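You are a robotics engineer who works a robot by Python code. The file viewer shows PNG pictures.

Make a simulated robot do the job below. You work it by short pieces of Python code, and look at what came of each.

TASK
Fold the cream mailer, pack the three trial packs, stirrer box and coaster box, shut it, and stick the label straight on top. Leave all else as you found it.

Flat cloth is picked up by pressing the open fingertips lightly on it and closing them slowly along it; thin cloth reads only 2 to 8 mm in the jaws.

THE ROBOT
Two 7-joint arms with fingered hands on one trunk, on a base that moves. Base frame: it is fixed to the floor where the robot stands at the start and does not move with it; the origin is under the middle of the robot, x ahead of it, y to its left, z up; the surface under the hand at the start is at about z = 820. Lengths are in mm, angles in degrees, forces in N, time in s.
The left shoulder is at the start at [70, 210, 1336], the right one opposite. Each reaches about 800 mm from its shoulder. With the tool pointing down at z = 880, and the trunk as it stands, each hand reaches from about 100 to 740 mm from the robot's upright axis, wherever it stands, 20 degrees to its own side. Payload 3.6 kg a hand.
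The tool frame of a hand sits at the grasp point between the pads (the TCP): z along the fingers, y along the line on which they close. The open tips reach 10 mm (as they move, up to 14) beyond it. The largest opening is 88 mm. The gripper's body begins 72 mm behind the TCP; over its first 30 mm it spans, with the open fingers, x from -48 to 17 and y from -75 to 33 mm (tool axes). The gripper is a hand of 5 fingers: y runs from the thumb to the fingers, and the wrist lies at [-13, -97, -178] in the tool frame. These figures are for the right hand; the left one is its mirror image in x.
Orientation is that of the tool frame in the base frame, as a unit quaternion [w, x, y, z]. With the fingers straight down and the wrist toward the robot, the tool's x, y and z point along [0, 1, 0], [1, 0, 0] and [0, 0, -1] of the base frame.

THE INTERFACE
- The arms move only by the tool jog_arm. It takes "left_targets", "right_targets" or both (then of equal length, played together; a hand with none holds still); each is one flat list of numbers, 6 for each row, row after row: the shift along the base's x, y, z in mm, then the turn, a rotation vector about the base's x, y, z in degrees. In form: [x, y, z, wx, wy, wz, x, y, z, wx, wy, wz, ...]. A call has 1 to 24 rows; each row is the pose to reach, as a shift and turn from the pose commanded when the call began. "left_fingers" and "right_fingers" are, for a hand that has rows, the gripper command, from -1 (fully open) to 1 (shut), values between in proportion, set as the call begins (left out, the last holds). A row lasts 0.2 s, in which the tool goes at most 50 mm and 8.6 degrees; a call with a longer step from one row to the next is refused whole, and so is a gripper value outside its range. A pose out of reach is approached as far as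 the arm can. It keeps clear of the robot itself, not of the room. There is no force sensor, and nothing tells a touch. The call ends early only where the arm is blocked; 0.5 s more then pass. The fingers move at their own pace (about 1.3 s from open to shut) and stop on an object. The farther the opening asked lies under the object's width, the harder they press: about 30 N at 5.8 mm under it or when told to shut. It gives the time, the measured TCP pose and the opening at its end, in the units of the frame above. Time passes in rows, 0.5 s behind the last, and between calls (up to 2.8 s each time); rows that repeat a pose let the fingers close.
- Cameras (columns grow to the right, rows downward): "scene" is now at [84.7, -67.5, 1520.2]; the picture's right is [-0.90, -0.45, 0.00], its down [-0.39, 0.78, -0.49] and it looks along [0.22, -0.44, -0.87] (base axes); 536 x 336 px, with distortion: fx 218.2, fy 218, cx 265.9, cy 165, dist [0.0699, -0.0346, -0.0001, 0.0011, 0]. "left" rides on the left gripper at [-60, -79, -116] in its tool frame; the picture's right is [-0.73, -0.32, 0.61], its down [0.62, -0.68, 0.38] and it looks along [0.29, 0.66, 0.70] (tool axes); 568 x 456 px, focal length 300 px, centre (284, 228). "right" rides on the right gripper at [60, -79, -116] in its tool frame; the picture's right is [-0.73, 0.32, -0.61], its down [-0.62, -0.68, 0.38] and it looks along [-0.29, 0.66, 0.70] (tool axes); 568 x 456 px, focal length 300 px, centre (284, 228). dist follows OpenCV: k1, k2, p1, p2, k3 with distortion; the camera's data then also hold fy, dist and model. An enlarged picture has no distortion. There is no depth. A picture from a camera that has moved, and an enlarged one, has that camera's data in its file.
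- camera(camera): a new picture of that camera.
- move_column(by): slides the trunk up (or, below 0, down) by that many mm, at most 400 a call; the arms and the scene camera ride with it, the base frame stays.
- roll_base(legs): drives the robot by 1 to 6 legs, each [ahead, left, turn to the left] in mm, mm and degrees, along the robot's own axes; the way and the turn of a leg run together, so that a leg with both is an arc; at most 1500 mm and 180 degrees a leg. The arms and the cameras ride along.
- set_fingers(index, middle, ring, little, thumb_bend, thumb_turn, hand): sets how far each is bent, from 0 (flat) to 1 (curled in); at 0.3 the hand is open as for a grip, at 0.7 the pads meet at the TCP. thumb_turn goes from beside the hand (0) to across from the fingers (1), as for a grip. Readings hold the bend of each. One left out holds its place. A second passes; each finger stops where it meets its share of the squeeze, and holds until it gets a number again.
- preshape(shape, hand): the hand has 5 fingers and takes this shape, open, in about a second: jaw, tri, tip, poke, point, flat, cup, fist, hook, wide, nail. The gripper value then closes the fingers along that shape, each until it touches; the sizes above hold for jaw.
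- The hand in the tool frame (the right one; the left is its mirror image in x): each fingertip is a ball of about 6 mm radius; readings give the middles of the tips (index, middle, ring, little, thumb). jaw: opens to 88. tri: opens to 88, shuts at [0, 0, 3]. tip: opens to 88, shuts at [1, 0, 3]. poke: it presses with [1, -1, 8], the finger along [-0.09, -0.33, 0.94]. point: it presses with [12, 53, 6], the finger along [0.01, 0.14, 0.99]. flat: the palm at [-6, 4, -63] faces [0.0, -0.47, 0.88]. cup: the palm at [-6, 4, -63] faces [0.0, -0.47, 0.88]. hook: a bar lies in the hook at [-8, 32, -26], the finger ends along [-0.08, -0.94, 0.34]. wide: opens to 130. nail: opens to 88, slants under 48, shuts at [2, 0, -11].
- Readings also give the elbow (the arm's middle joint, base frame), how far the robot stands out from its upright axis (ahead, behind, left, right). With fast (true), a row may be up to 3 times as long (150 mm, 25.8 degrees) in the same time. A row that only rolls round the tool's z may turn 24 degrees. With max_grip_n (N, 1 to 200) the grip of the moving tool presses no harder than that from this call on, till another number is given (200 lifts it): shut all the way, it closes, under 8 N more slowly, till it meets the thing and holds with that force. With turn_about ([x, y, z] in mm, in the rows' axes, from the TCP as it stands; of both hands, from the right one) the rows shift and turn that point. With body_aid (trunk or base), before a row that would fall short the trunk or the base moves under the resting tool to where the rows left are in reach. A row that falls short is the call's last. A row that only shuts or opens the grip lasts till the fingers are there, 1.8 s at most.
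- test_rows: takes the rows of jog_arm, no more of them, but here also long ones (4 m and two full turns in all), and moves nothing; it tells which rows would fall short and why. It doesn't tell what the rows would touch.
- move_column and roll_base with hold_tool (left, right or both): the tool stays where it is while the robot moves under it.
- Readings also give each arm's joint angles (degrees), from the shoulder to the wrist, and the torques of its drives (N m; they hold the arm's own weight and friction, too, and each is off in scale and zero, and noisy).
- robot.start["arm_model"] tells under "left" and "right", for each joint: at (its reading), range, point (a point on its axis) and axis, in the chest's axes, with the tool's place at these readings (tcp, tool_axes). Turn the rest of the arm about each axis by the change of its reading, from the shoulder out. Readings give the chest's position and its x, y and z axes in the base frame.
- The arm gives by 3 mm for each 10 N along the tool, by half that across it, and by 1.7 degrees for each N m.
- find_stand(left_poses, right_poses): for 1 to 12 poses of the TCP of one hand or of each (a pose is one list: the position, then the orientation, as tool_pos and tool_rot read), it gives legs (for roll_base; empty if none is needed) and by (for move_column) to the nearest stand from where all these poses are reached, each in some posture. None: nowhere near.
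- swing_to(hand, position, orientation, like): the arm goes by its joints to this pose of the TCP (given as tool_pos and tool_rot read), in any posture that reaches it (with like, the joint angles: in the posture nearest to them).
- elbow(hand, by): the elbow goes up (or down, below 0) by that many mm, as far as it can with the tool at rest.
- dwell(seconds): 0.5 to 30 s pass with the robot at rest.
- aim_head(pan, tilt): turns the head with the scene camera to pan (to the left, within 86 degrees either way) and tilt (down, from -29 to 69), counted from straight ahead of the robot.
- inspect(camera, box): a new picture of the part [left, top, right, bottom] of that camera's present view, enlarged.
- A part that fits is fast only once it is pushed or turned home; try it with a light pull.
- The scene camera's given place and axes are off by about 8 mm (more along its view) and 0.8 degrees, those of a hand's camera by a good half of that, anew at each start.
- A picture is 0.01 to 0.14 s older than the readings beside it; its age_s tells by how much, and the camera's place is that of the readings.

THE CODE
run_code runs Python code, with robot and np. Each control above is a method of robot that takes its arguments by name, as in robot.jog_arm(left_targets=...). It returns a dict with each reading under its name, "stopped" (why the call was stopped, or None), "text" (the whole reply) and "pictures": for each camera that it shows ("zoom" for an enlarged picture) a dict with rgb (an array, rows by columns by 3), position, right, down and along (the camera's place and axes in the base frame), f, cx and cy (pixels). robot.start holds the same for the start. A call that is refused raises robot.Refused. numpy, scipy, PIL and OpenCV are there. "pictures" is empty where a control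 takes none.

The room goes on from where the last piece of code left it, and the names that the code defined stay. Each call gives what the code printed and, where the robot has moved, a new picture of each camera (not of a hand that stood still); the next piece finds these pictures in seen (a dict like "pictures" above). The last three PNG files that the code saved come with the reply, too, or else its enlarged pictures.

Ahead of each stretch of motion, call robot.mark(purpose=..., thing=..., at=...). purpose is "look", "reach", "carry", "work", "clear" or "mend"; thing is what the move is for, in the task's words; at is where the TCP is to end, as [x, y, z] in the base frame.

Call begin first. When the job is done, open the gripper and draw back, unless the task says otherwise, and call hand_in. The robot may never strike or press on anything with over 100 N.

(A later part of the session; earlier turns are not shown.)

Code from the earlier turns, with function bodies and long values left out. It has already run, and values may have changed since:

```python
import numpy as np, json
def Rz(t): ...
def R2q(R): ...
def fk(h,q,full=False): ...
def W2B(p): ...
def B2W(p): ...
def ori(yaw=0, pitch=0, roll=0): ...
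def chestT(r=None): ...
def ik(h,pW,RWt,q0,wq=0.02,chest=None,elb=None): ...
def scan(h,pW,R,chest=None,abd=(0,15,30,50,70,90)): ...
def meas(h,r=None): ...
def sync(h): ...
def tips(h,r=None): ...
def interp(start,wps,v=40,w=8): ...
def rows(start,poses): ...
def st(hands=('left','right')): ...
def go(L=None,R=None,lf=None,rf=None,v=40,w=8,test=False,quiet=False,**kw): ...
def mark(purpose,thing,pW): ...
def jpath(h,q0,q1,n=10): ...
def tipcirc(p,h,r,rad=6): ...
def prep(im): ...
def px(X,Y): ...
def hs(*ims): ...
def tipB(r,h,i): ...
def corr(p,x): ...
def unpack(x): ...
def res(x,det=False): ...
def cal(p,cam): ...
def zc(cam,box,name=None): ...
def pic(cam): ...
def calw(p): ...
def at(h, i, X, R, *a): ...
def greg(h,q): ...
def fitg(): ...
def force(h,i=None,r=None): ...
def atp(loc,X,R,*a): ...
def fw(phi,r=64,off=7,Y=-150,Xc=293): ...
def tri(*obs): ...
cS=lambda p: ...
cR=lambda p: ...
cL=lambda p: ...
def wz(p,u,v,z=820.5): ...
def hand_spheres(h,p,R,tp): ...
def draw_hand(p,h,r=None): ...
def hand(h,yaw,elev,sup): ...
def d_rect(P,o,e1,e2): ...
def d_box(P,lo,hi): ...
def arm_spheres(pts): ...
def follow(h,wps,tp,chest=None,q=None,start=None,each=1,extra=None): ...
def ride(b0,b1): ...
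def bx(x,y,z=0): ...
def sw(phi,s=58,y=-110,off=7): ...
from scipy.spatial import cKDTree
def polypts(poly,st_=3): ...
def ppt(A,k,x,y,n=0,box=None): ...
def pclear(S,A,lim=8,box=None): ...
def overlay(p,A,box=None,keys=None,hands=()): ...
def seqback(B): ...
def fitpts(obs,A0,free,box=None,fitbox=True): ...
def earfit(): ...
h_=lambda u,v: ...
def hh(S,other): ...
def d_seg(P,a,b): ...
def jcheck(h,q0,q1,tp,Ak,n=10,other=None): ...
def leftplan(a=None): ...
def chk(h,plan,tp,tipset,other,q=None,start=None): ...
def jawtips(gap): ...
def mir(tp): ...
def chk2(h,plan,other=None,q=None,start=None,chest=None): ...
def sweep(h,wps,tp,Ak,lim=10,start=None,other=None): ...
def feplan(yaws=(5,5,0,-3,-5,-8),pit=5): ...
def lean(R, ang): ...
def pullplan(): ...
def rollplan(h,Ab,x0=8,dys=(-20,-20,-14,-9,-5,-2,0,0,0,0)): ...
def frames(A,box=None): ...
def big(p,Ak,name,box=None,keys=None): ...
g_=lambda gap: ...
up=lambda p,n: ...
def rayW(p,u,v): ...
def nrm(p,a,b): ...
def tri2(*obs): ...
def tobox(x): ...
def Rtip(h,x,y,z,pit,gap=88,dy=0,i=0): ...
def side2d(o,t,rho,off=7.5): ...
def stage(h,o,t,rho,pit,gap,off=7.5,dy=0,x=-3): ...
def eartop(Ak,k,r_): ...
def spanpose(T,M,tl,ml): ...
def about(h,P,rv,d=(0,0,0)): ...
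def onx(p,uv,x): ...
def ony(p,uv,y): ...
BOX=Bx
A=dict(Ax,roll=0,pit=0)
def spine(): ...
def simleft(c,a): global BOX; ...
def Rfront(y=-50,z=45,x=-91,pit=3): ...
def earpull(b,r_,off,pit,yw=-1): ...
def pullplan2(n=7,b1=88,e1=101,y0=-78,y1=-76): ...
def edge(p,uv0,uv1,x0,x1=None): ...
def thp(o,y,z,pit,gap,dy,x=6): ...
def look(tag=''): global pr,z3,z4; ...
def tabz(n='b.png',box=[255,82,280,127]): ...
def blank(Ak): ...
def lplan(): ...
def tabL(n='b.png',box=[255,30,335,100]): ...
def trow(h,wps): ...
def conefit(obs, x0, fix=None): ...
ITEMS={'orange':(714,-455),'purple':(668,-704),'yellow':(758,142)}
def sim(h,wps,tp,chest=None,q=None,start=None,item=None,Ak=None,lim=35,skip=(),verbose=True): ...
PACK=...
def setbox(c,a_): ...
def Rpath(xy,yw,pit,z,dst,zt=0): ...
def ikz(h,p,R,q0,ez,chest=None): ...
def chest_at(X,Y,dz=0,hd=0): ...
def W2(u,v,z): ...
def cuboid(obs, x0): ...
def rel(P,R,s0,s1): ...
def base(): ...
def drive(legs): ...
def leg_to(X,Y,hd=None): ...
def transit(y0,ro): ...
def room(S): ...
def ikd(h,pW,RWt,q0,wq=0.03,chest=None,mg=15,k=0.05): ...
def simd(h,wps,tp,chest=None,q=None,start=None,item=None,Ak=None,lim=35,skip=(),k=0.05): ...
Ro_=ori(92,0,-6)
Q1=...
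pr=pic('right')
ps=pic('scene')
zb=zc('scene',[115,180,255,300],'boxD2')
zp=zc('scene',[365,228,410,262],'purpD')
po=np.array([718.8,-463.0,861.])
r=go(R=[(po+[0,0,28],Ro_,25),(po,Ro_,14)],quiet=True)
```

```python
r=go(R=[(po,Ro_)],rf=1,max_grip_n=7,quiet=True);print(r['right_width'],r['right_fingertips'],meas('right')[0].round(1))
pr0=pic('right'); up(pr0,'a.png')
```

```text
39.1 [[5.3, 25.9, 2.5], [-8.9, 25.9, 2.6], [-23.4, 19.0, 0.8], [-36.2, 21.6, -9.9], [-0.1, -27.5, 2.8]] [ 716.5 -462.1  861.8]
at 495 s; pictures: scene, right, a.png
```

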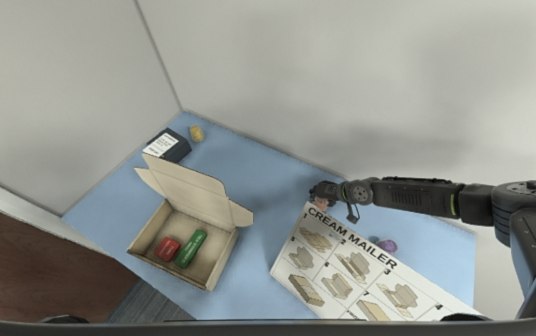

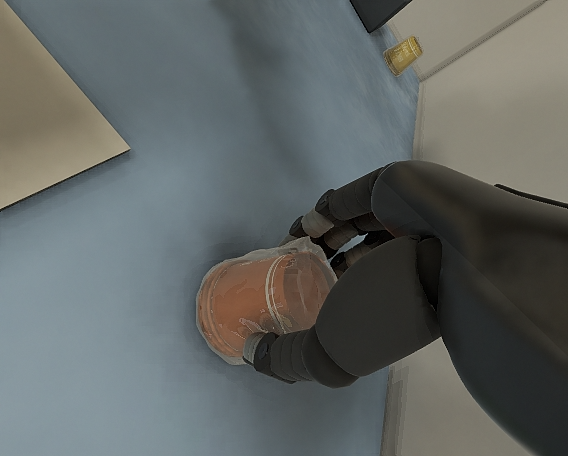

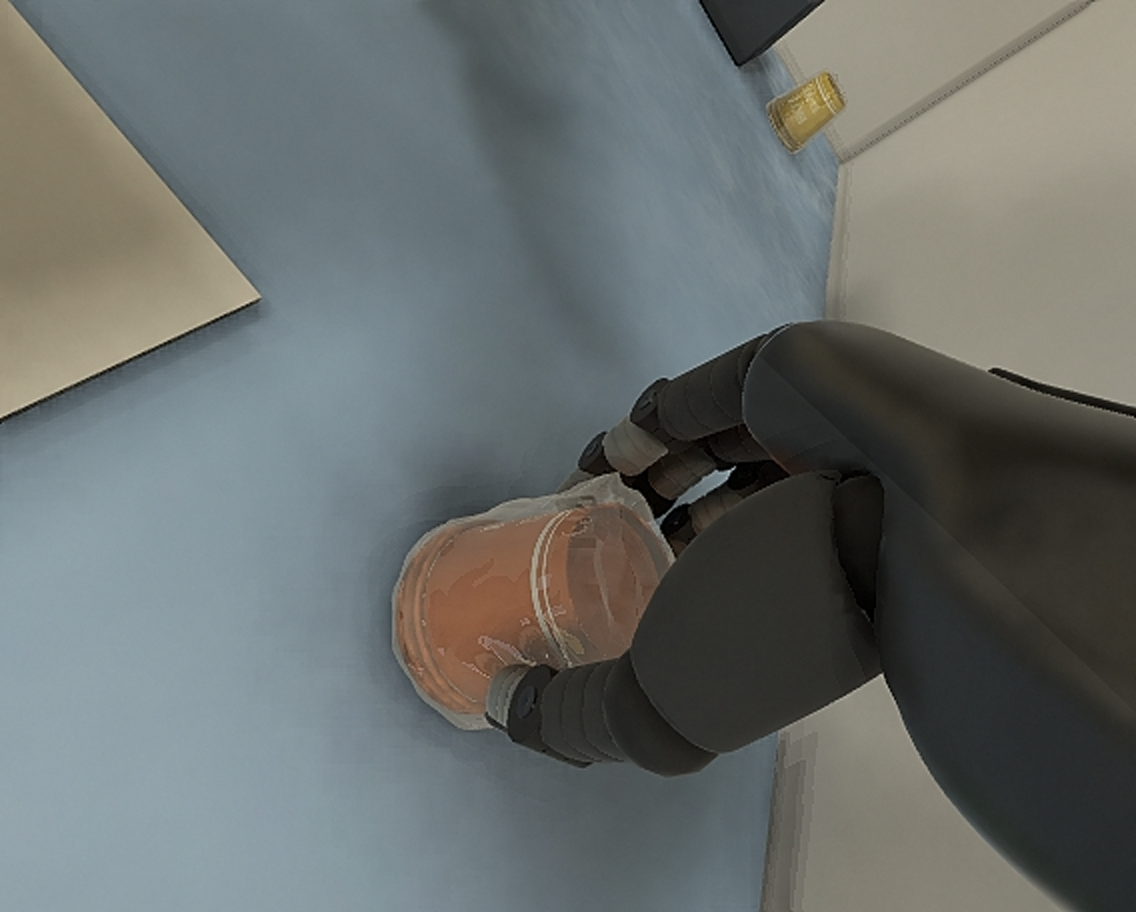

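```python
Rq=ori(BOX['a']+90,0,-6);pq=bx(30-1,-69,42.5)
mark('carry','orange trial pack',pq)
r=go(R=[(po+[0,0,12],Ro_,8),(po+[0,3,70],Ro_,30)]);print(r['right_width'],r['right_fingertips'])
pr=pic('right'); up(pr,'r.png')
Q2=[(np.array([705,-415,1060.]),Ro_),(np.array([610,-340,1138.]),Ro_),(np.array([425,-332,1138.]),Ro_),(np.array([392,-268,1068.]),Rq),(pq+[-8,-5,130],Rq),(pq+[0,0,80],Rq),(pq,Rq)]
q2=simd('right',Q2,jawtips(44),item=PACK,lim=50,skip=('orange',))
```

```text
t 496.1 stopped None
left W [ 109.6 -239.5  853. ] off [-1.2 -0.2 -2.1] [-0.3 -0.2  0. ] w 38.8 jaw q [-67  -3  21 114  49 -28 -48] elb [ -60. -436. 1251.]
right W [ 718.4 -455.9  929.8] off [-0.4  4.1 -1.2] [ 0.1 -0.4  0.1] w 37.7 jaw q [  61   53 -105   94   73  -17  -20] elb [ 649. -773. 1286.]
37.7 [[5.2, 24.4, 2.7], [-8.9, 25.9, 2.6], [-23.9, 18.0, 0.0], [-35.3, 19.9, -9.8], [0.8, -26.6, 3.0]]
0 [ 705. -415. 1060.] [ 73  57 -99 110  71 -35  -6] e0 elb [ 656. -784. 1336.] {}
1 [ 610. -340. 1138.] [ 78  45 -92 124  57 -53  23] e0 elb [ 677. -720. 1345.] {}
2 [ 425. -332. 1138.] [  82   18 -105  142   36  -74   67] e0 elb [ 671. -579. 1349.] {'h:box': 49}
3 [ 392. -268. 1068.] [  80    3 -114  123   29  -65   71] e0 elb [ 636. -507. 1330.] {}
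4 [ 402. -211.  995.] [  72   -3 -118  102   26  -54   67] e0 elb [ 606. -485. 1290.] {'h:box': 42, 'i:box': 44}
5 [ 410. -206.  945.] [  66   -4 -122   93   21  -48   67] e0 elb [ 593. -487. 1262.] {'h:box': 28, 'i:box': 29}
6 [ 410. -206.  865.] [  56   -7 -125   76   13  -39   68] e0 elb [ 557. -492. 1213.] {'h:table': 35, 'h:box': 6, 'a:sheet': 48, 'a:box': 28, 'i:table': -2, 'i:box': -6}
at 496 s; pictures: scene, right, r.png
```

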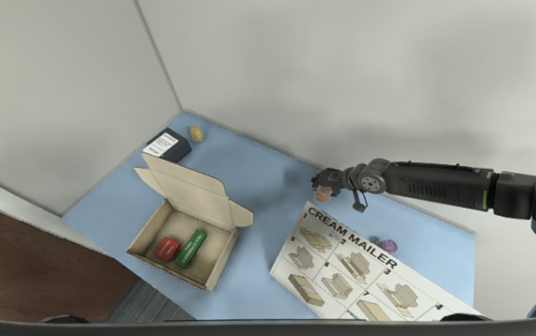

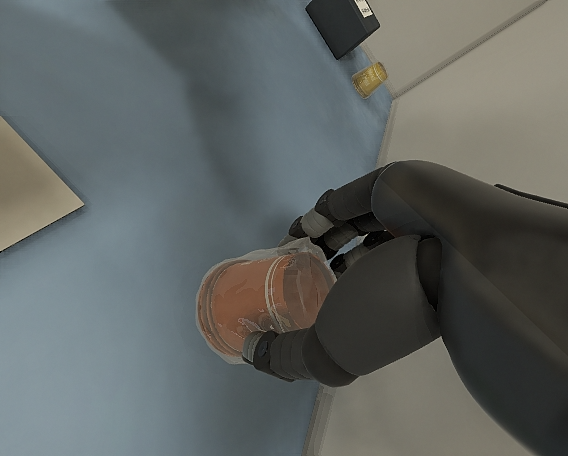

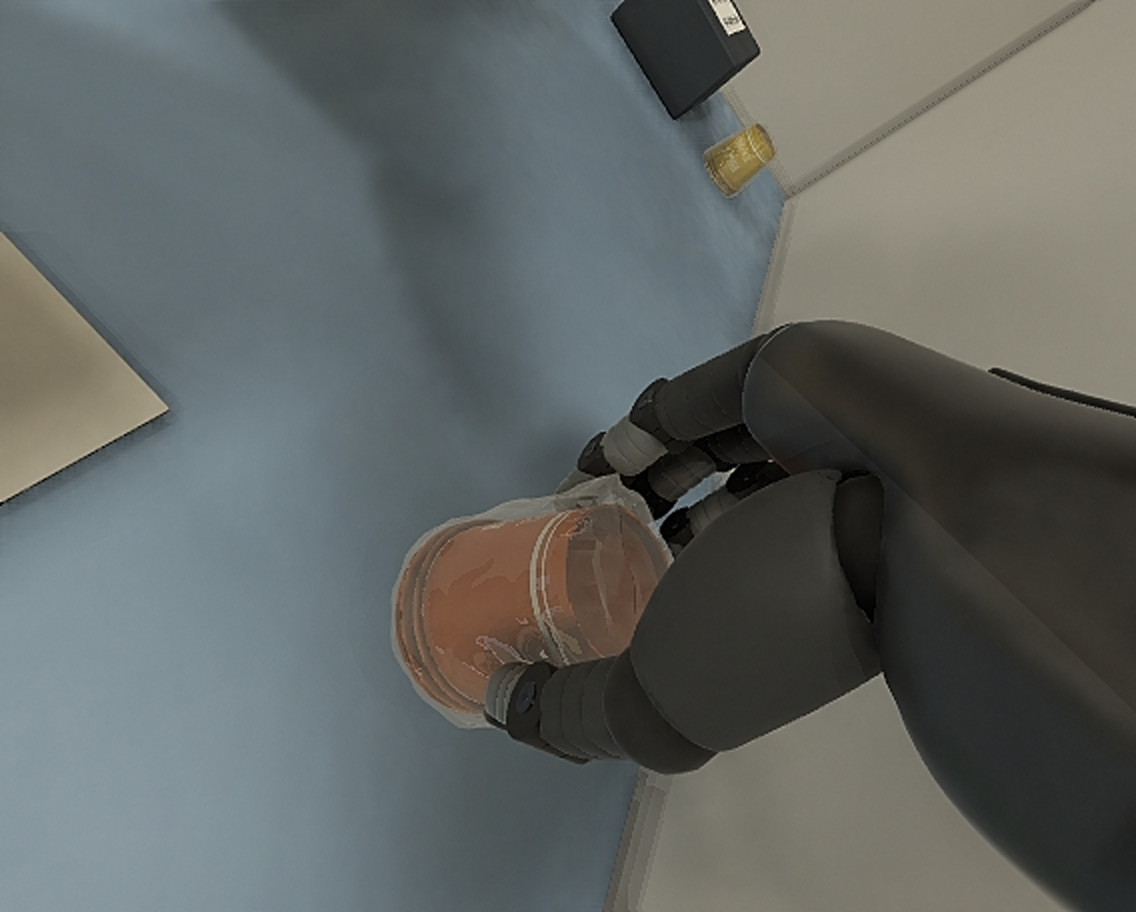

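```python
Q2=[(np.array([705,-415,1060.]),Ro_),(np.array([610,-335,1132.]),Ro_),(np.array([430,-320,1132.]),Ro_),(np.array([398,-255,1065.]),Rq),(pq+[-8,-2,135],Rq)]
r=go(R=Q2,v=40);print(r['right_width'],r['right_fingertips'])
pr=pic('right'); up(pr,'r.png')
S=hand_spheres('right',bx(29,-66,42.5),Rq,jawtips(54));d=cKDTree(blank(A)).query(S[:,:3])[0]-S[:,3]-1.5
for i in np.argsort(d)[:5]: print(tobox(S[i,:3]).round(),S[i,3],d[i].round(1))
```

```text
t 501.0 stopped None
left W [ 109.2 -237.5  852.4] off [-1.6  1.8 -2.7] [-0.4 -0.2  0.1] w 38.8 jaw q [-67  -3  21 114  49 -28 -48] elb [ -60. -436. 1251.]
right W [ 400.7 -207.9  998.5] off [-1.2  0.3 -1.3] [ 0.2 -0.2 -0.1] w 37.3 jaw q [  60    1 -108  102   24  -60   53] elb [ 598. -513. 1237.]
37.3 [[5.8, 23.2, 2.7], [-10.3, 24.6, 2.6], [-23.9, 18.0, 0.0], [-35.3, 19.9, -9.8], [0.8, -26.6, 3.0]]
[  27. -110.   61.] 9.0 5.8
[  27. -110.   61.] 9.0 5.8
[  26. -106.   71.] 11.0 7.6
[  25. -102.   82.] 12.999999999999998 9.4
[  28. -106.   54.] 8.100000000000001 9.9
at 501 s; pictures: scene, right, r.png
```

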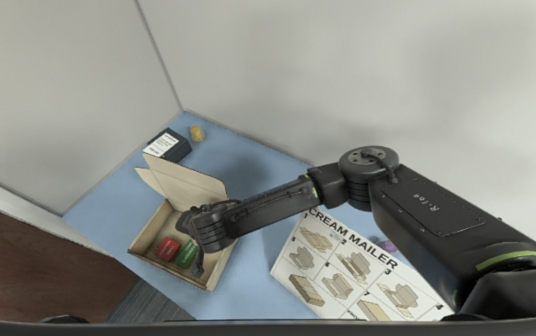

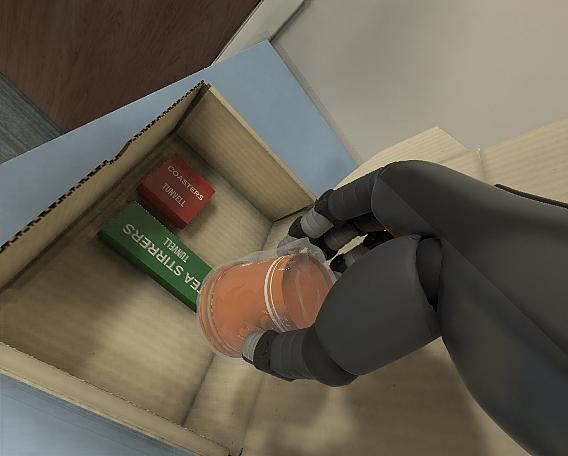

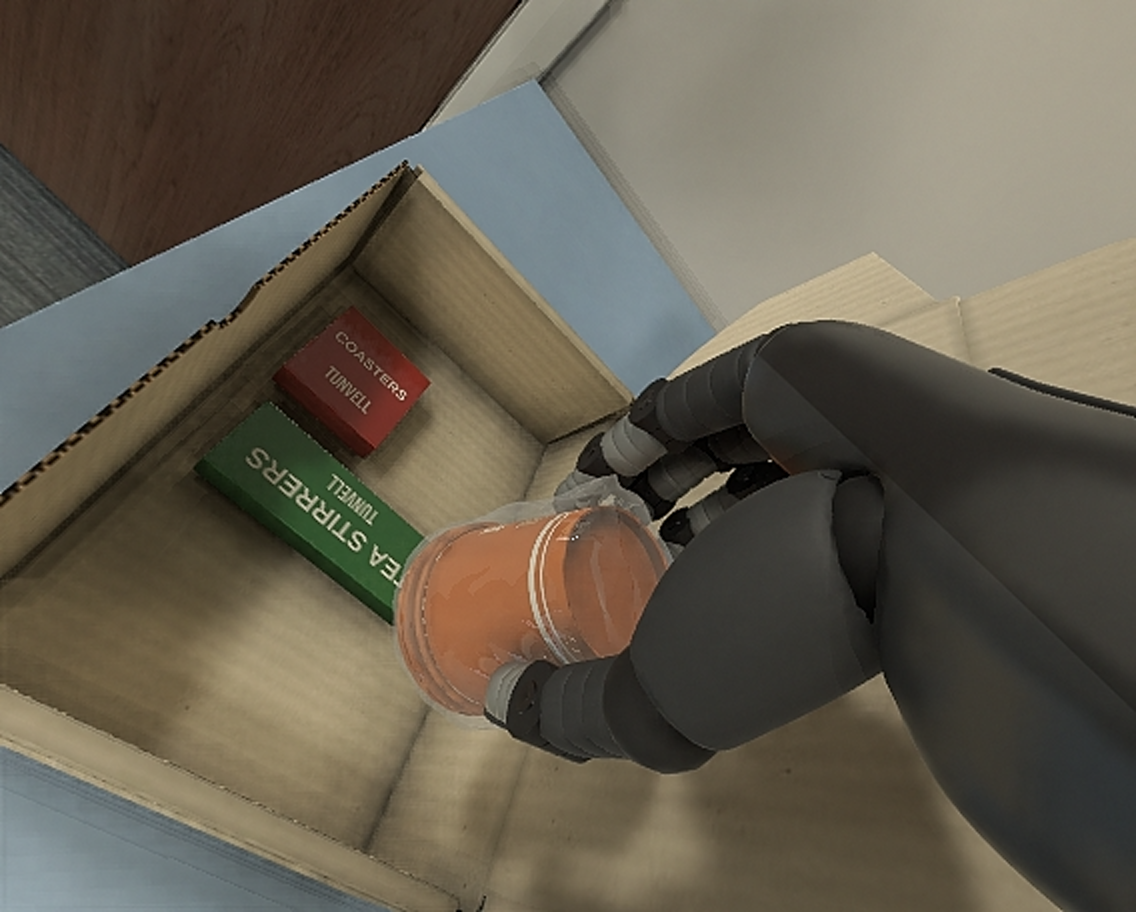

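```python
print([tobox(wz(pr,u/2,v/2,823.5)).round(1) for u,v in [(195,469),(390,622),(415,735)]],[tobox(wz(pr,u/2,v/2,900)).round(1) for u,v in [(5,688),(370,850)]])
pq=bx(30,-66.5,42.5)
q2=simd('right',[(pq+[0,0,80],Rq),(pq,Rq)],jawtips(44),item=PACK,lim=50,skip=('orange',))
```

```text
[array([-62.1, -30.5,   1.2]), array([ 49. , -34.6,   1.2]), array([ 88.5, -71. ,   1.2])] [array([ -54.4, -131.1,   77.7]), array([  52.5, -125.5,   77.7])]
0 [ 411. -204.  945.] [  56    1 -110   93   20  -51   52] e0 elb [ 583. -519. 1219.] {'h:box': 27, 'i:box': 29}
1 [ 411. -204.  865.] [  47   -3 -113   76   13  -40   53] e0 elb [ 547. -520. 1184.] {'h:table': 35, 'h:box': 8, 'a:sheet': 34, 'a:box': 27, 'i:table': -2, 'i:box': -6}
at 501 s; pictures: none, as the robot has not moved
```

```python
pq=bx(31,-66,42.3)
r=go(R=[(pq+[0,0,80],Rq,30),(pq+[0,0,14],Rq,22),(pq,Rq,7)]);print(r['right_width'],r['right_fingertips'],force('right')[0])
pr=pic('right'); up(pr,'r.png')
```

```text
t 502.8 stopped None
left W [ 109.1 -237.5  852.5] off [-1.7  1.7 -2.6] [-0.4 -0.2  0.1] w 38.8 jaw q [-67  -3  21 114  49 -28 -48] elb [ -60. -436. 1251.]
right W [ 410.9 -200.3  863.7] off [-0.8  2.7 -0.9] [ 0.1 -0.2  0. ] w 36.9 jaw q [  43   -2 -108   75   12  -41   46] elb [ 541. -532. 1167.]
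36.9 [[5.6, 24.1, 2.9], [-10.3, 24.6, 2.6], [-23.9, 18.0, 0.0], [-35.3, 19.9, -9.8], [1.1, -26.9, 3.2]] [ 0.2 -3.1  4.6]
at 503 s; pictures: scene, right, r.png
```

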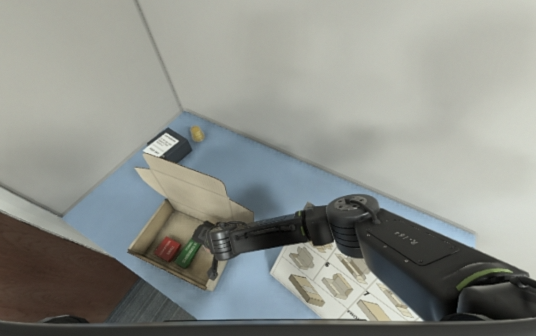

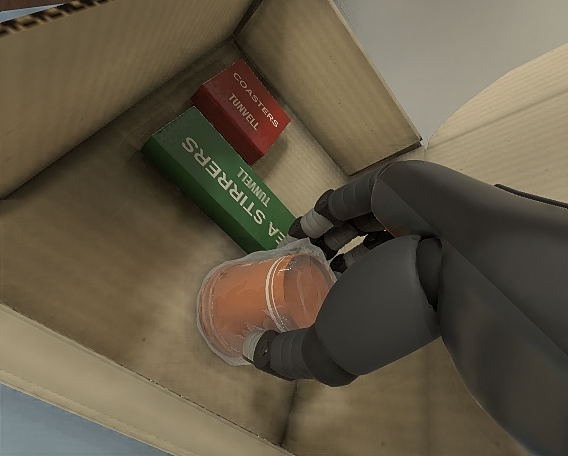

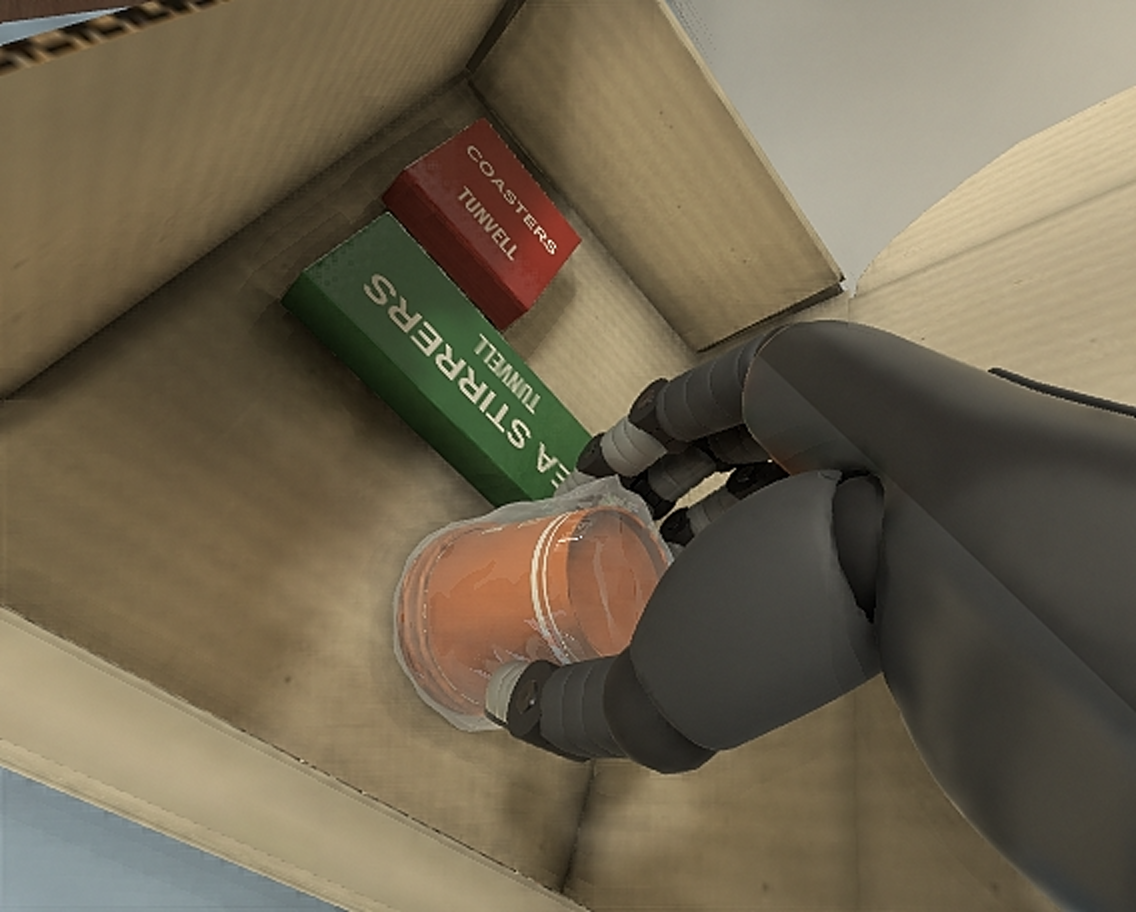

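```python
x=conefit([(zp,'top',[(570,228),(680,280),(721,380),(680,448),(630,460),(520,400),(481,305),(510,248)])],[669,-695,26,18.2,58.5],fix=True)
ITEMS.pop('orange',None);ITEMS['purple']=(x[0],x[1])
for yw,pt in [(92,0),(70,0),(50,0)]:
    Ru=ori(yw,pt,0);pu=np.array([x[0],x[1],862.])+Rz(np.radians(yw))@[0,2,0]
    U1=[(pq+[0,0,85],Rq),(pq+[-8,-2,135],Rq),(np.array([398,-262,1060.]),Rq),(np.array([430,-332,1104.]),ori(92,0,-4)),(np.array([620,-345,1108.]),ori(92,0,-2)),(np.array([720,-480,1060.]),ori((92+yw)/2,0,0)),(np.array([700,-660,990.]),Ru),(pu+[0,0,55],Ru),(pu,Ru)]
    print(yw);q=simd('right',U1,jawtips(56),lim=50)
```

```text
[ 672.6 -696.2   26.    18.    58.6] res 0.7
92
0 [ 412. -203.  950.] [  52    2 -105   93   19  -54   45] e0 elb [ 576. -532. 1201.] {'h:box': 5, 'a:sheet': 28, 'a:box': 34}
1 [ 404. -205. 1000.] [  55    3 -102  102   23  -61   46] e0 elb [ 589. -527. 1219.] {'h:box': 31}
2 [ 398. -262. 1060.] [  63    9 -103  122   26  -71   54] e0 elb [ 624. -547. 1254.] {'h:box': 45}
3 [ 430. -332. 1104.] [  76   22 -108  139   30  -70   64] e0 elb [ 669. -599. 1321.] {'h:box': 47}
4 [ 620. -345. 1108.] [  92   43 -114  119   61  -35   26] e0 elb [ 682. -709. 1394.] {'h:sheet': 49, 'h:box': 34}
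5 [ 720. -480. 1060.] [  88   64 -118  107  101  -28  -33] e0 elb [ 644. -815. 1380.] {}
6 [ 700. -660.  990.] [  72   85 -117  102  131  -28  -85] e0 elb [ 566. -904. 1371.] {}
7 [ 671. -696.  917.] [  50   81 -108   93  156  -23 -115] e0 elb [ 570. -896. 1343.] {'h:purple': 31}
8 [ 671. -696.  862.] [  26   72  -85   82  155  -26 -119] e0 elb [ 565. -881. 1291.] {'h:table': 32, 'h:purple': 2}
70
0 [ 412. -203.  950.] [  52    2 -105   93   19  -54   45] e0 elb [ 576. -532. 1201.] {'h:box': 5, 'a:sheet': 28, 'a:box': 34}
1 [ 404. -205. 1000.] [  55    3 -102  102   23  -61   46] e0 elb [ 589. -527. 1219.] {'h:box': 31}
2 [ 398. -262. 1060.] [  63    9 -103  122   26  -71   54] e0 elb [ 624. -547. 1254.] {'h:box': 45}
3 [ 430. -332. 1104.] [  76   22 -108  139   30  -70   64] e0 elb [ 669. -599. 1321.] {'h:box': 47}
4 [ 620. -345. 1108.] [  92   43 -114  119   61  -35   26] e0 elb [ 682. -709. 1394.] {'h:sheet': 49, 'h:box': 34}
5 [ 720. -480. 1060.] [  92   64 -124  111   81  -23   -4] e0 elb [ 643. -817. 1389.] {}
6 [ 700. -660.  990.] [  84   89 -132  110  104  -12  -43] e0 elb [ 551. -915. 1377.] {}
7 [ 671. -696.  917.] [  13   83  -72  100  162   -7 -107] e0 elb [ 546. -913. 1340.] {'h:sheet': 37, 'h:purple': 31}
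8 [ 671. -696.  862.] [   0   73  -58   89  150  -10 -103] e0 elb [ 532. -902. 1284.] {'h:table': 32, 'h:purple': 2, 'a:sheet': 47}
50
0 [ 412. -203.  950.] [  52    2 -105   93   19  -54   45] e0 elb [ 576. -532. 1201.] {'h:box': 5, 'a:sheet': 28, 'a:box': 34}
1 [ 404. -205. 1000.] [  55    3 -102  102   23  -61   46] e0 elb [ 589. -527. 1219.] {'h:box': 31}
2 [ 398. -262. 1060.] [  63    9 -103  122   26  -71   54] e0 elb [ 624. -547. 1254.] {'h:box': 45}
3 [ 430. -332. 1104.] [  76   22 -108  139   30  -70   64] e0 elb [ 669. -599. 1321.] {'h:box': 47}
4 [ 620. -345. 1108.] [  92   43 -114  119   61  -35   26] e0 elb [ 682. -709. 1394.] {'h:sheet': 49, 'h:box': 34}
5 [ 720. -480. 1060.] [  88   66 -120  115   60  -27   23] e0 elb [ 639. -824. 1380.] {}
6 [ 700. -660.  990.] [  72   90 -122  117   19  -15   56] e0 elb [ 545. -919. 1377.] {'h:sheet': 38}
7 [ 671. -695.  917.] [  49   84 -114  107  -46  -15  119] e0 elb [ 559. -906. 1351.] {'h:sheet': 19, 'h:purple': 31, 'a:sheet': 49}
8 [ 671. -695.  862.] [  40   74 -111   95  -63  -18  138] e0 elb [ 573. -882. 1309.] {'h:table': 32, 'h:sheet': 33, 'h:purple': 2, 'a:sheet': 37}
at 503 s; pictures: none, as the robot has not moved
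```

```python
for yw,pt,ro in [(80,-8,-4),(70,-8,-4),(80,-6,-8)]:
    Ru=ori(yw,pt,ro);pu=np.array([671.5,-696,862.])+Rz(np.radians(yw))@[0,2,0]
    U1=[(pq+[0,0,85],Rq),(pq+[-8,-2,135],Rq),(np.array([398,-262,1060.]),Rq),(np.array([430,-330,1104.]),ori(92,0,-4)),(np.array([620,-345,1108.]),ori(88,-4,-4)),(np.array([720,-480,1060.]),ori(yw,pt,ro)),(np.array([700,-660,990.]),Ru),(pu+[0,0,55],Ru),(pu,Ru)]
    print(yw,pt,ro);q=simd('right',U1[3:],jawtips(56),lim=50,q=[76,22,-108,139,30,-70,64],start=U1[3])
    go(R=U1,test=True)
```

```text
80 -8 -4
0 [ 430. -330. 1104.] [  78   21 -109  138   30  -69   65] e0 elb [ 669. -594. 1327.] {}
1 [ 620. -345. 1108.] [  92   41 -113  120   57  -43   34] e0 elb [ 684. -695. 1395.] {'h:box': 32}
2 [ 720. -480. 1060.] [  93   61 -122  113   69  -34   10] e0 elb [ 652. -800. 1392.] {}
3 [ 700. -660.  990.] [  88   86 -132  112   85  -21  -31] e0 elb [ 563. -907. 1378.] {}
4 [ 670. -696.  917.] [  71   81 -132  103   94   -5  -43] e0 elb [ 577. -893. 1358.] {'h:sheet': 39, 'h:purple': 26}
5 [ 670. -696.  862.] [ 36  74 -99  92 118  -5 -72] e0 elb [ 573. -882. 1307.] {'h:table': 28, 'h:purple': 2}
31 rows: every row is in reach
right fingertips at the last pose, as now bent (base frame): [[407.0, -854.0, 854.0], [420.0, -860.0, 855.0], [428.0, -872.0, 860.0], [441.0, -875.0, 871.0], [385.0, -900.0, 861.0]]
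70 -8 -4
0 [ 430. -330. 1104.] [  78   21 -109  138   30  -69   65] e0 elb [ 669. -594. 1327.] {}
1 [ 620. -345. 1108.] [  92   41 -113  120   57  -43   34] e0 elb [ 684. -695. 1395.] {'h:box': 32}
2 [ 720. -480. 1060.] [  90   61 -120  115   58  -38   28] e0 elb [ 651. -802. 1386.] {}
3 [ 700. -660.  990.] [  86   87 -131  114   65  -20   -4] e0 elb [ 559. -909. 1377.] {}
4 [ 670. -695.  917.] [  58   83 -119  106   31   -7   26] e0 elb [ 567. -900. 1353.] {'h:sheet': 29, 'h:purple': 26}
5 [ 670. -695.  862.] [ 33  75 -97  95  18  -4  36] e0 elb [ 569. -885. 1307.] {'h:table': 28, 'h:sheet': 41, 'h:purple': 2}
31 rows: every row is in reach
right fingertips at the last pose, as now bent (base frame): [[411.0, -855.0, 854.0], [423.0, -864.0, 855.0], [429.0, -877.0, 860.0], [440.0, -882.0, 871.0], [382.0, -896.0, 861.0]]
80 -6 -8
0 [ 430. -330. 1104.] [  78   21 -109  138   30  -69   65] e0 elb [ 669. -594. 1327.] {}
1 [ 620. -345. 1108.] [  92   41 -113  120   57  -43   34] e0 elb [ 684. -695. 1395.] {'h:box': 32}
2 [ 720. -480. 1060.] [  92   62 -122  116   58  -33   17] e0 elb [ 649. -807. 1389.] {}
3 [ 700. -660.  990.] [  87   88 -133  114   73  -17  -23] e0 elb [ 556. -912. 1378.] {}
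4 [ 670. -696.  917.] [  53   83 -113  105   46   -3   -1] e0 elb [ 563. -903. 1352.] {'h:sheet': 34, 'h:purple': 27}
5 [ 670. -696.  862.] [ 30  75 -94  94  41   1   1] e0 elb [ 565. -888. 1305.] {'h:table': 29, 'h:sheet': 47, 'h:purple': 2}
31 rows: every row is in reach
right fingertips at the last pose, as now bent (base frame): [[407.0, -854.0, 855.0], [421.0, -860.0, 857.0], [428.0, -872.0, 862.0], [440.0, -875.0, 874.0], [385.0, -900.0, 860.0]]
at 503 s; pictures: scene
```

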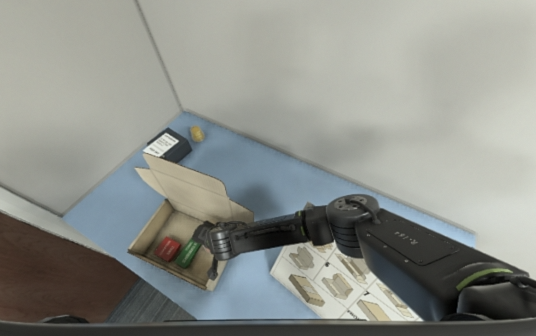

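```python
for yw,pt,ro in [(80,-5,8),(70,-5,10),(60,-6,12),(85,-8,6),(75,-10,12)]:
    Ru=ori(yw,pt,ro);pu=np.array([671.5,-696,862.])+Rz(np.radians(yw))@[0,2,0]
    U=[(np.array([720,-480,1060.]),ori(yw,pt,ro)),(np.array([700,-660,990.]),Ru),(pu+[0,0,55],Ru),(pu,Ru)]
    print(yw,pt,ro);q=simd('right',U,jawtips(60),lim=60,q=[85,42,-108,121,50,-45,40],start=(np.array([620,-345,1108.]),ori(88,-4,0)))
```

```text
80 -5 8
0 [ 720. -480. 1060.] [  83   63 -110  105   97  -35  -15] e0 elb [ 645. -811. 1369.] {'h:sheet': 53}
1 [ 700. -660.  990.] [  69   84 -112  102  121  -30  -60] e0 elb [ 570. -900. 1368.] {}
2 [ 670. -696.  917.] [  53   80 -110   94  143  -22  -87] e0 elb [ 574. -892. 1343.] {'h:purple': 28}
3 [ 670. -696.  862.] [ 38  72 -99  82 152 -22 -99] e0 elb [ 579. -872. 1298.] {'h:table': 28, 'h:purple': 4}
70 -5 10
0 [ 720. -480. 1060.] [  84   65 -112  108   89  -32    1] e0 elb [ 642. -817. 1371.] {'h:sheet': 52}
1 [ 700. -660.  990.] [  70   85 -114  103  119  -25  -50] e0 elb [ 565. -904. 1371.] {}
2 [ 670. -695.  917.] [  51   81 -109   95  148  -17  -83] e0 elb [ 570. -896. 1344.] {'h:sheet': 55, 'h:purple': 28}
3 [ 670. -695.  862.] [ 31  73 -91  83 153 -19 -93] e0 elb [ 570. -879. 1296.] {'h:table': 28, 'h:purple': 4}
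60 -6 12
0 [ 720. -480. 1060.] [  83   65 -112  110   79  -32   19] e0 elb [ 640. -821. 1371.] {'h:sheet': 52}
1 [ 700. -660.  990.] [  72   86 -117  105  113  -21  -35] e0 elb [ 561. -908. 1373.] {}
2 [ 670. -695.  917.] [  49   82 -108   97  148  -13  -75] e0 elb [ 567. -899. 1345.] {'h:sheet': 50, 'h:purple': 27}
3 [ 670. -695.  862.] [ 26  73 -86  85 153 -15 -84] e0 elb [ 564. -884. 1295.] {'h:table': 27, 'h:sheet': 58, 'h:purple': 4}
85 -8 6
0 [ 720. -480. 1060.] [  84   61 -111  104   96  -39  -18] e0 elb [ 651. -801. 1371.] {'h:sheet': 53}
1 [ 700. -660.  990.] [  72   83 -114  103  114  -33  -57] e0 elb [ 575. -896. 1369.] {}
2 [ 670. -696.  917.] [  58   79 -114   95  130  -22  -80] e0 elb [ 579. -888. 1345.] {'h:purple': 26}
3 [ 670. -696.  862.] [  45   71 -107   84  144  -21  -94] e0 elb [ 588. -865. 1304.] {'h:table': 27, 'h:purple': 4}
75 -10 12
0 [ 720. -480. 1060.] [  83   61 -109  103   98  -40  -10] e0 elb [ 651. -801. 1368.] {'h:sheet': 53}
1 [ 700. -660.  990.] [  70   82 -112  101  115  -34  -48] e0 elb [ 578. -893. 1366.] {}
2 [ 670. -695.  917.] [  56   79 -112   93  131  -24  -69] e0 elb [ 581. -886. 1342.] {'h:purple': 24}
3 [ 670. -695.  862.] [  45   70 -105   81  144  -23  -83] e0 elb [ 590. -863. 1301.] {'h:table': 24, 'h:purple': 3}
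at 503 s; pictures: none, as the robot has not moved
```

```python
Ru=ori(85,-6,6);pu=np.array([671.5,-696,862.])+Rz(np.radians(85))@[0,2,0]
mark('clear','orange trial pack',pq+[0,0,85])
r=go(R=[(pq,Rq),(pq,Rq),(pq+[0,0,30],Rq,15),(pq+[0,0,85],Rq,30)],rf=g_(52),quiet=True); print(r['right_width'],B2W(r['right_elbow']).round())
pr=pic('right'); up(pr,'a.png')
mark('reach','purple trial pack',pu)
U1=[(pq+[-8,-2,135],Rq),(np.array([398,-262,1060.]),Rq),(np.array([430,-330,1104.]),ori(92,0,-4)),(np.array([620,-345,1108.]),ori(88,-4,2)),(np.array([720,-480,1060.]),Ru),(np.array([700,-660,990.]),Ru),(pu+[3,3,85],Ru,30)]
r=go(R=U1,rf=g_(64),v=42)
pr=pic('right'); up(pr,'r.png'); ps=pic('scene'); up(ps,'s.png')
```

```text
53.2 [ 573. -535. 1196.]
t 512.3 stopped None
left W [ 110.  -240.4  853.2] off [-0.8 -1.1 -1.9] [-0.2 -0.2  0.1] w 38.8 jaw q [-67  -3  21 113  49 -28 -48] elb [ -57. -436. 1252.]
right W [ 671.1 -690.6  945.3] off [-1.4  2.2 -1.7] [ 0.2 -0.2  0. ] w 66.0 jaw q [ 46  84 -98 101 122 -25 -72] elb [ 566. -907. 1353.]
at 512 s; pictures: scene, right, a.png, r.png, s.png
```

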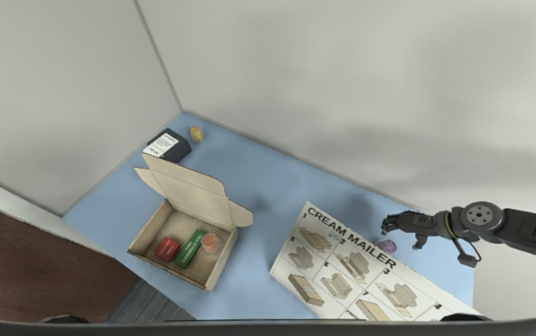

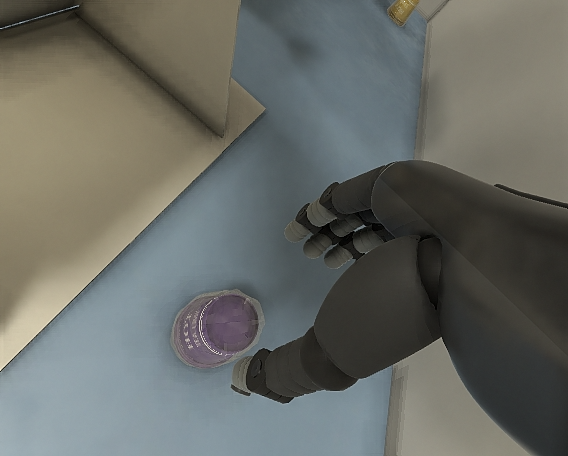

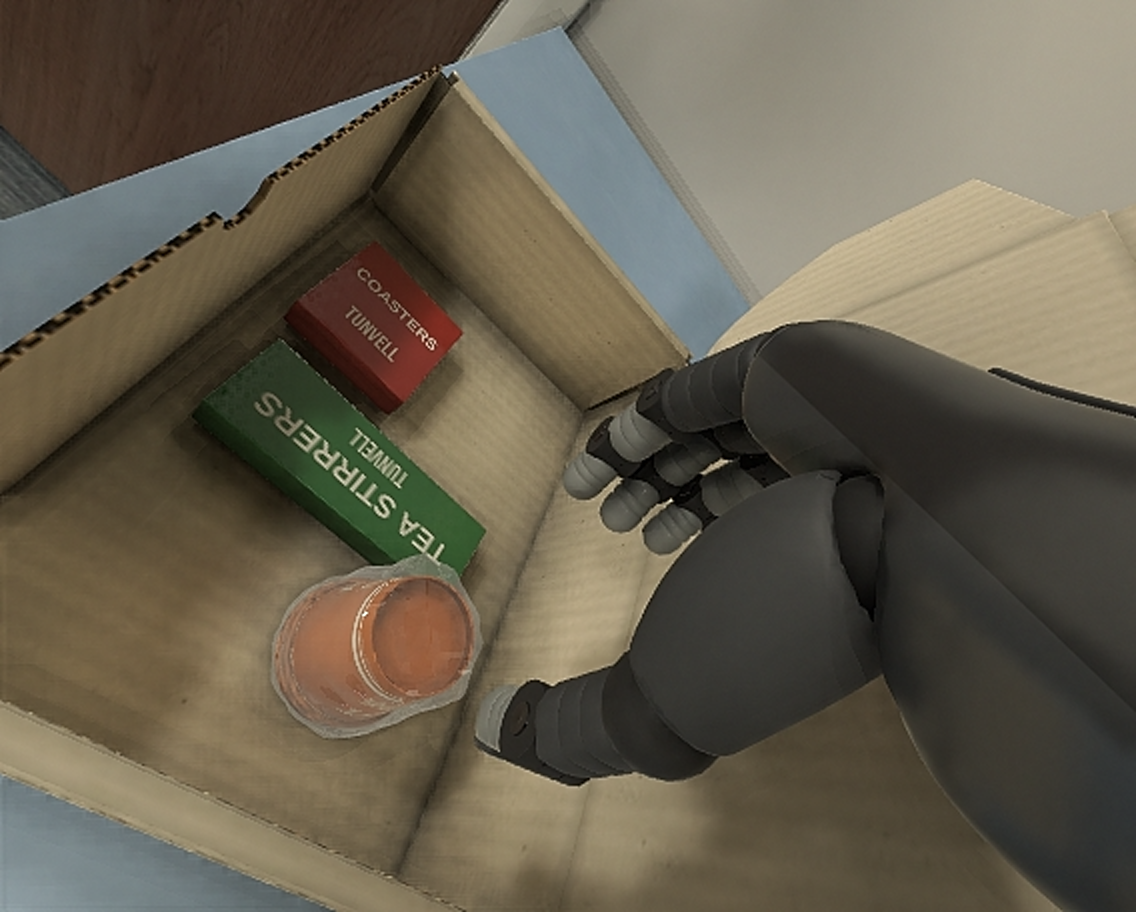

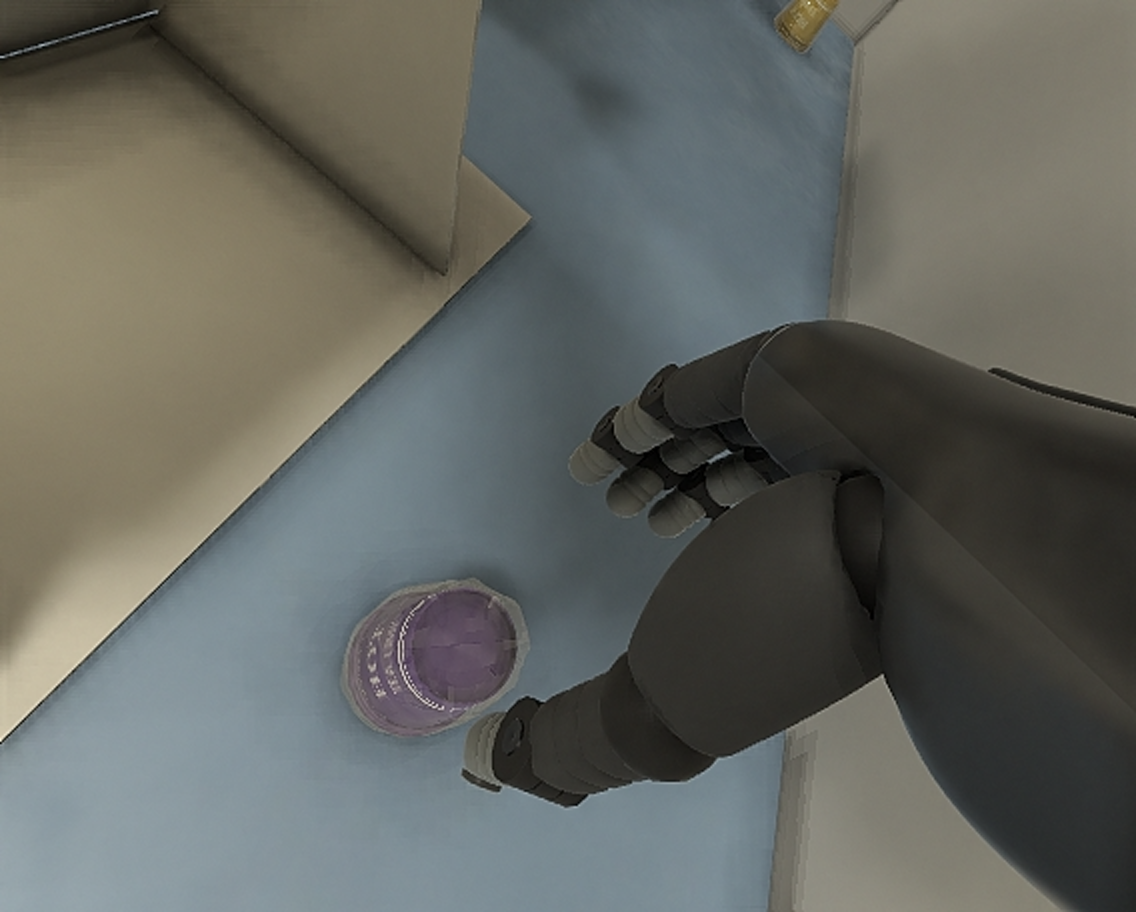

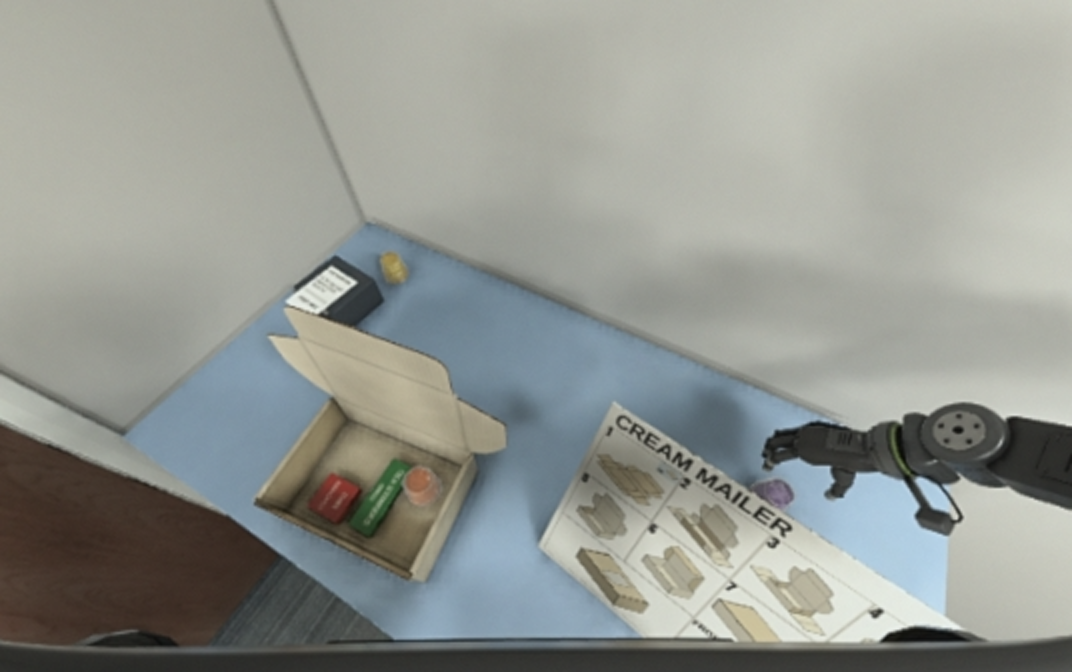

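```python
x=conefit([(pr,'top',[(468,589),(517,640),(475,702),(411,655),(428,606),(503,605),(507,680),(430,694)]),(pr,'bot',[(343,675),(362,722),(405,736)])],[671,-696,26.3,18.2,58.5],fix=True)
pu=np.array([x[0],x[1],862.])+Rz(np.radians(85))@[0,2,0]+[1,-1.5,0]
print(pu)
q=simd('right',[(pu+[0,0,35],Ru),(pu,Ru)],jawtips(64),lim=60)
```

```text
[ 669.9 -698.4   26.5   18.1   58.5] res 1.2
[ 668.89962632 -699.76242633  862.        ]
0 [ 669. -700.  897.] [ 39  78 -96  91 135 -23 -87] e0 elb [ 573. -892. 1323.] {'h:purple': 12}
1 [ 669. -700.  862.] [ 34  72 -92  83 141 -23 -94] e0 elb [ 576. -878. 1296.] {'h:table': 28, 'h:purple': 2}
at 512 s; pictures: none, as the robot has not moved
```

```python
r=go(R=[(pu+[0,0,35],Ru,28),(pu,Ru,14)]);print(tips('right').round(1))
```

```text
t 513.7 stopped None
left W [ 110.2 -240.3  853.2] off [-0.6 -1.  -1.9] [-0.2 -0.2  0.1] w 38.8 jaw q [-67  -3  21 114  49 -28 -48] elb [ -57. -436. 1252.]
right W [ 666.7 -697.8  859.9] off [-2.2  2.  -2.1] [ 0.2 -0.2  0.1] w 66.0 jaw q [ 36  72 -96  84 142 -22 -96] elb [ 579. -876. 1297.]
[[ 664.4 -660.2  851.7]
 [ 678.5 -660.9  851.4]
 [ 692.7 -661.4  853.7]
 [ 705.7 -661.3  863.5]
 [ 663.4 -736.8  861.2]]
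at 514 s; pictures: scene, right
```

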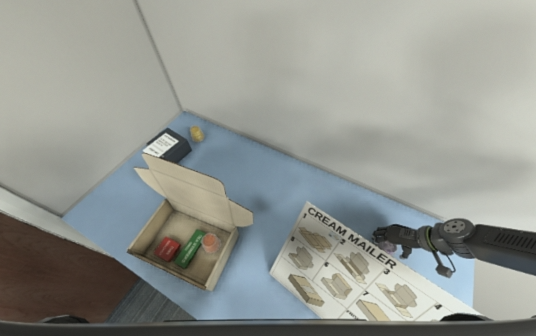

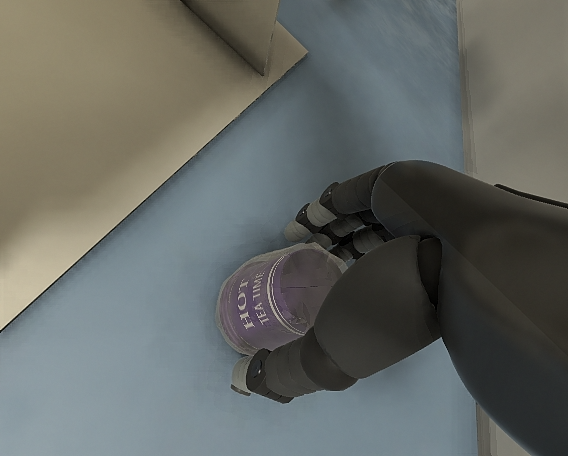

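```python
r=go(R=[(pu,Ru)],rf=1,max_grip_n=7,quiet=True);print(r['right_width'],r['right_fingertips'],meas('right')[0].round(1))
pr0=pic('right'); up(pr0,'a.png')
```

```text
36.2 [[5.1, 19.7, 4.6], [-10.0, 22.5, 2.6], [-22.8, 16.9, 0.1], [-35.6, 16.7, -9.6], [1.5, -31.3, 2.3]] [ 666.8 -697.6  860.4]
at 516 s; pictures: scene, right, a.png
```

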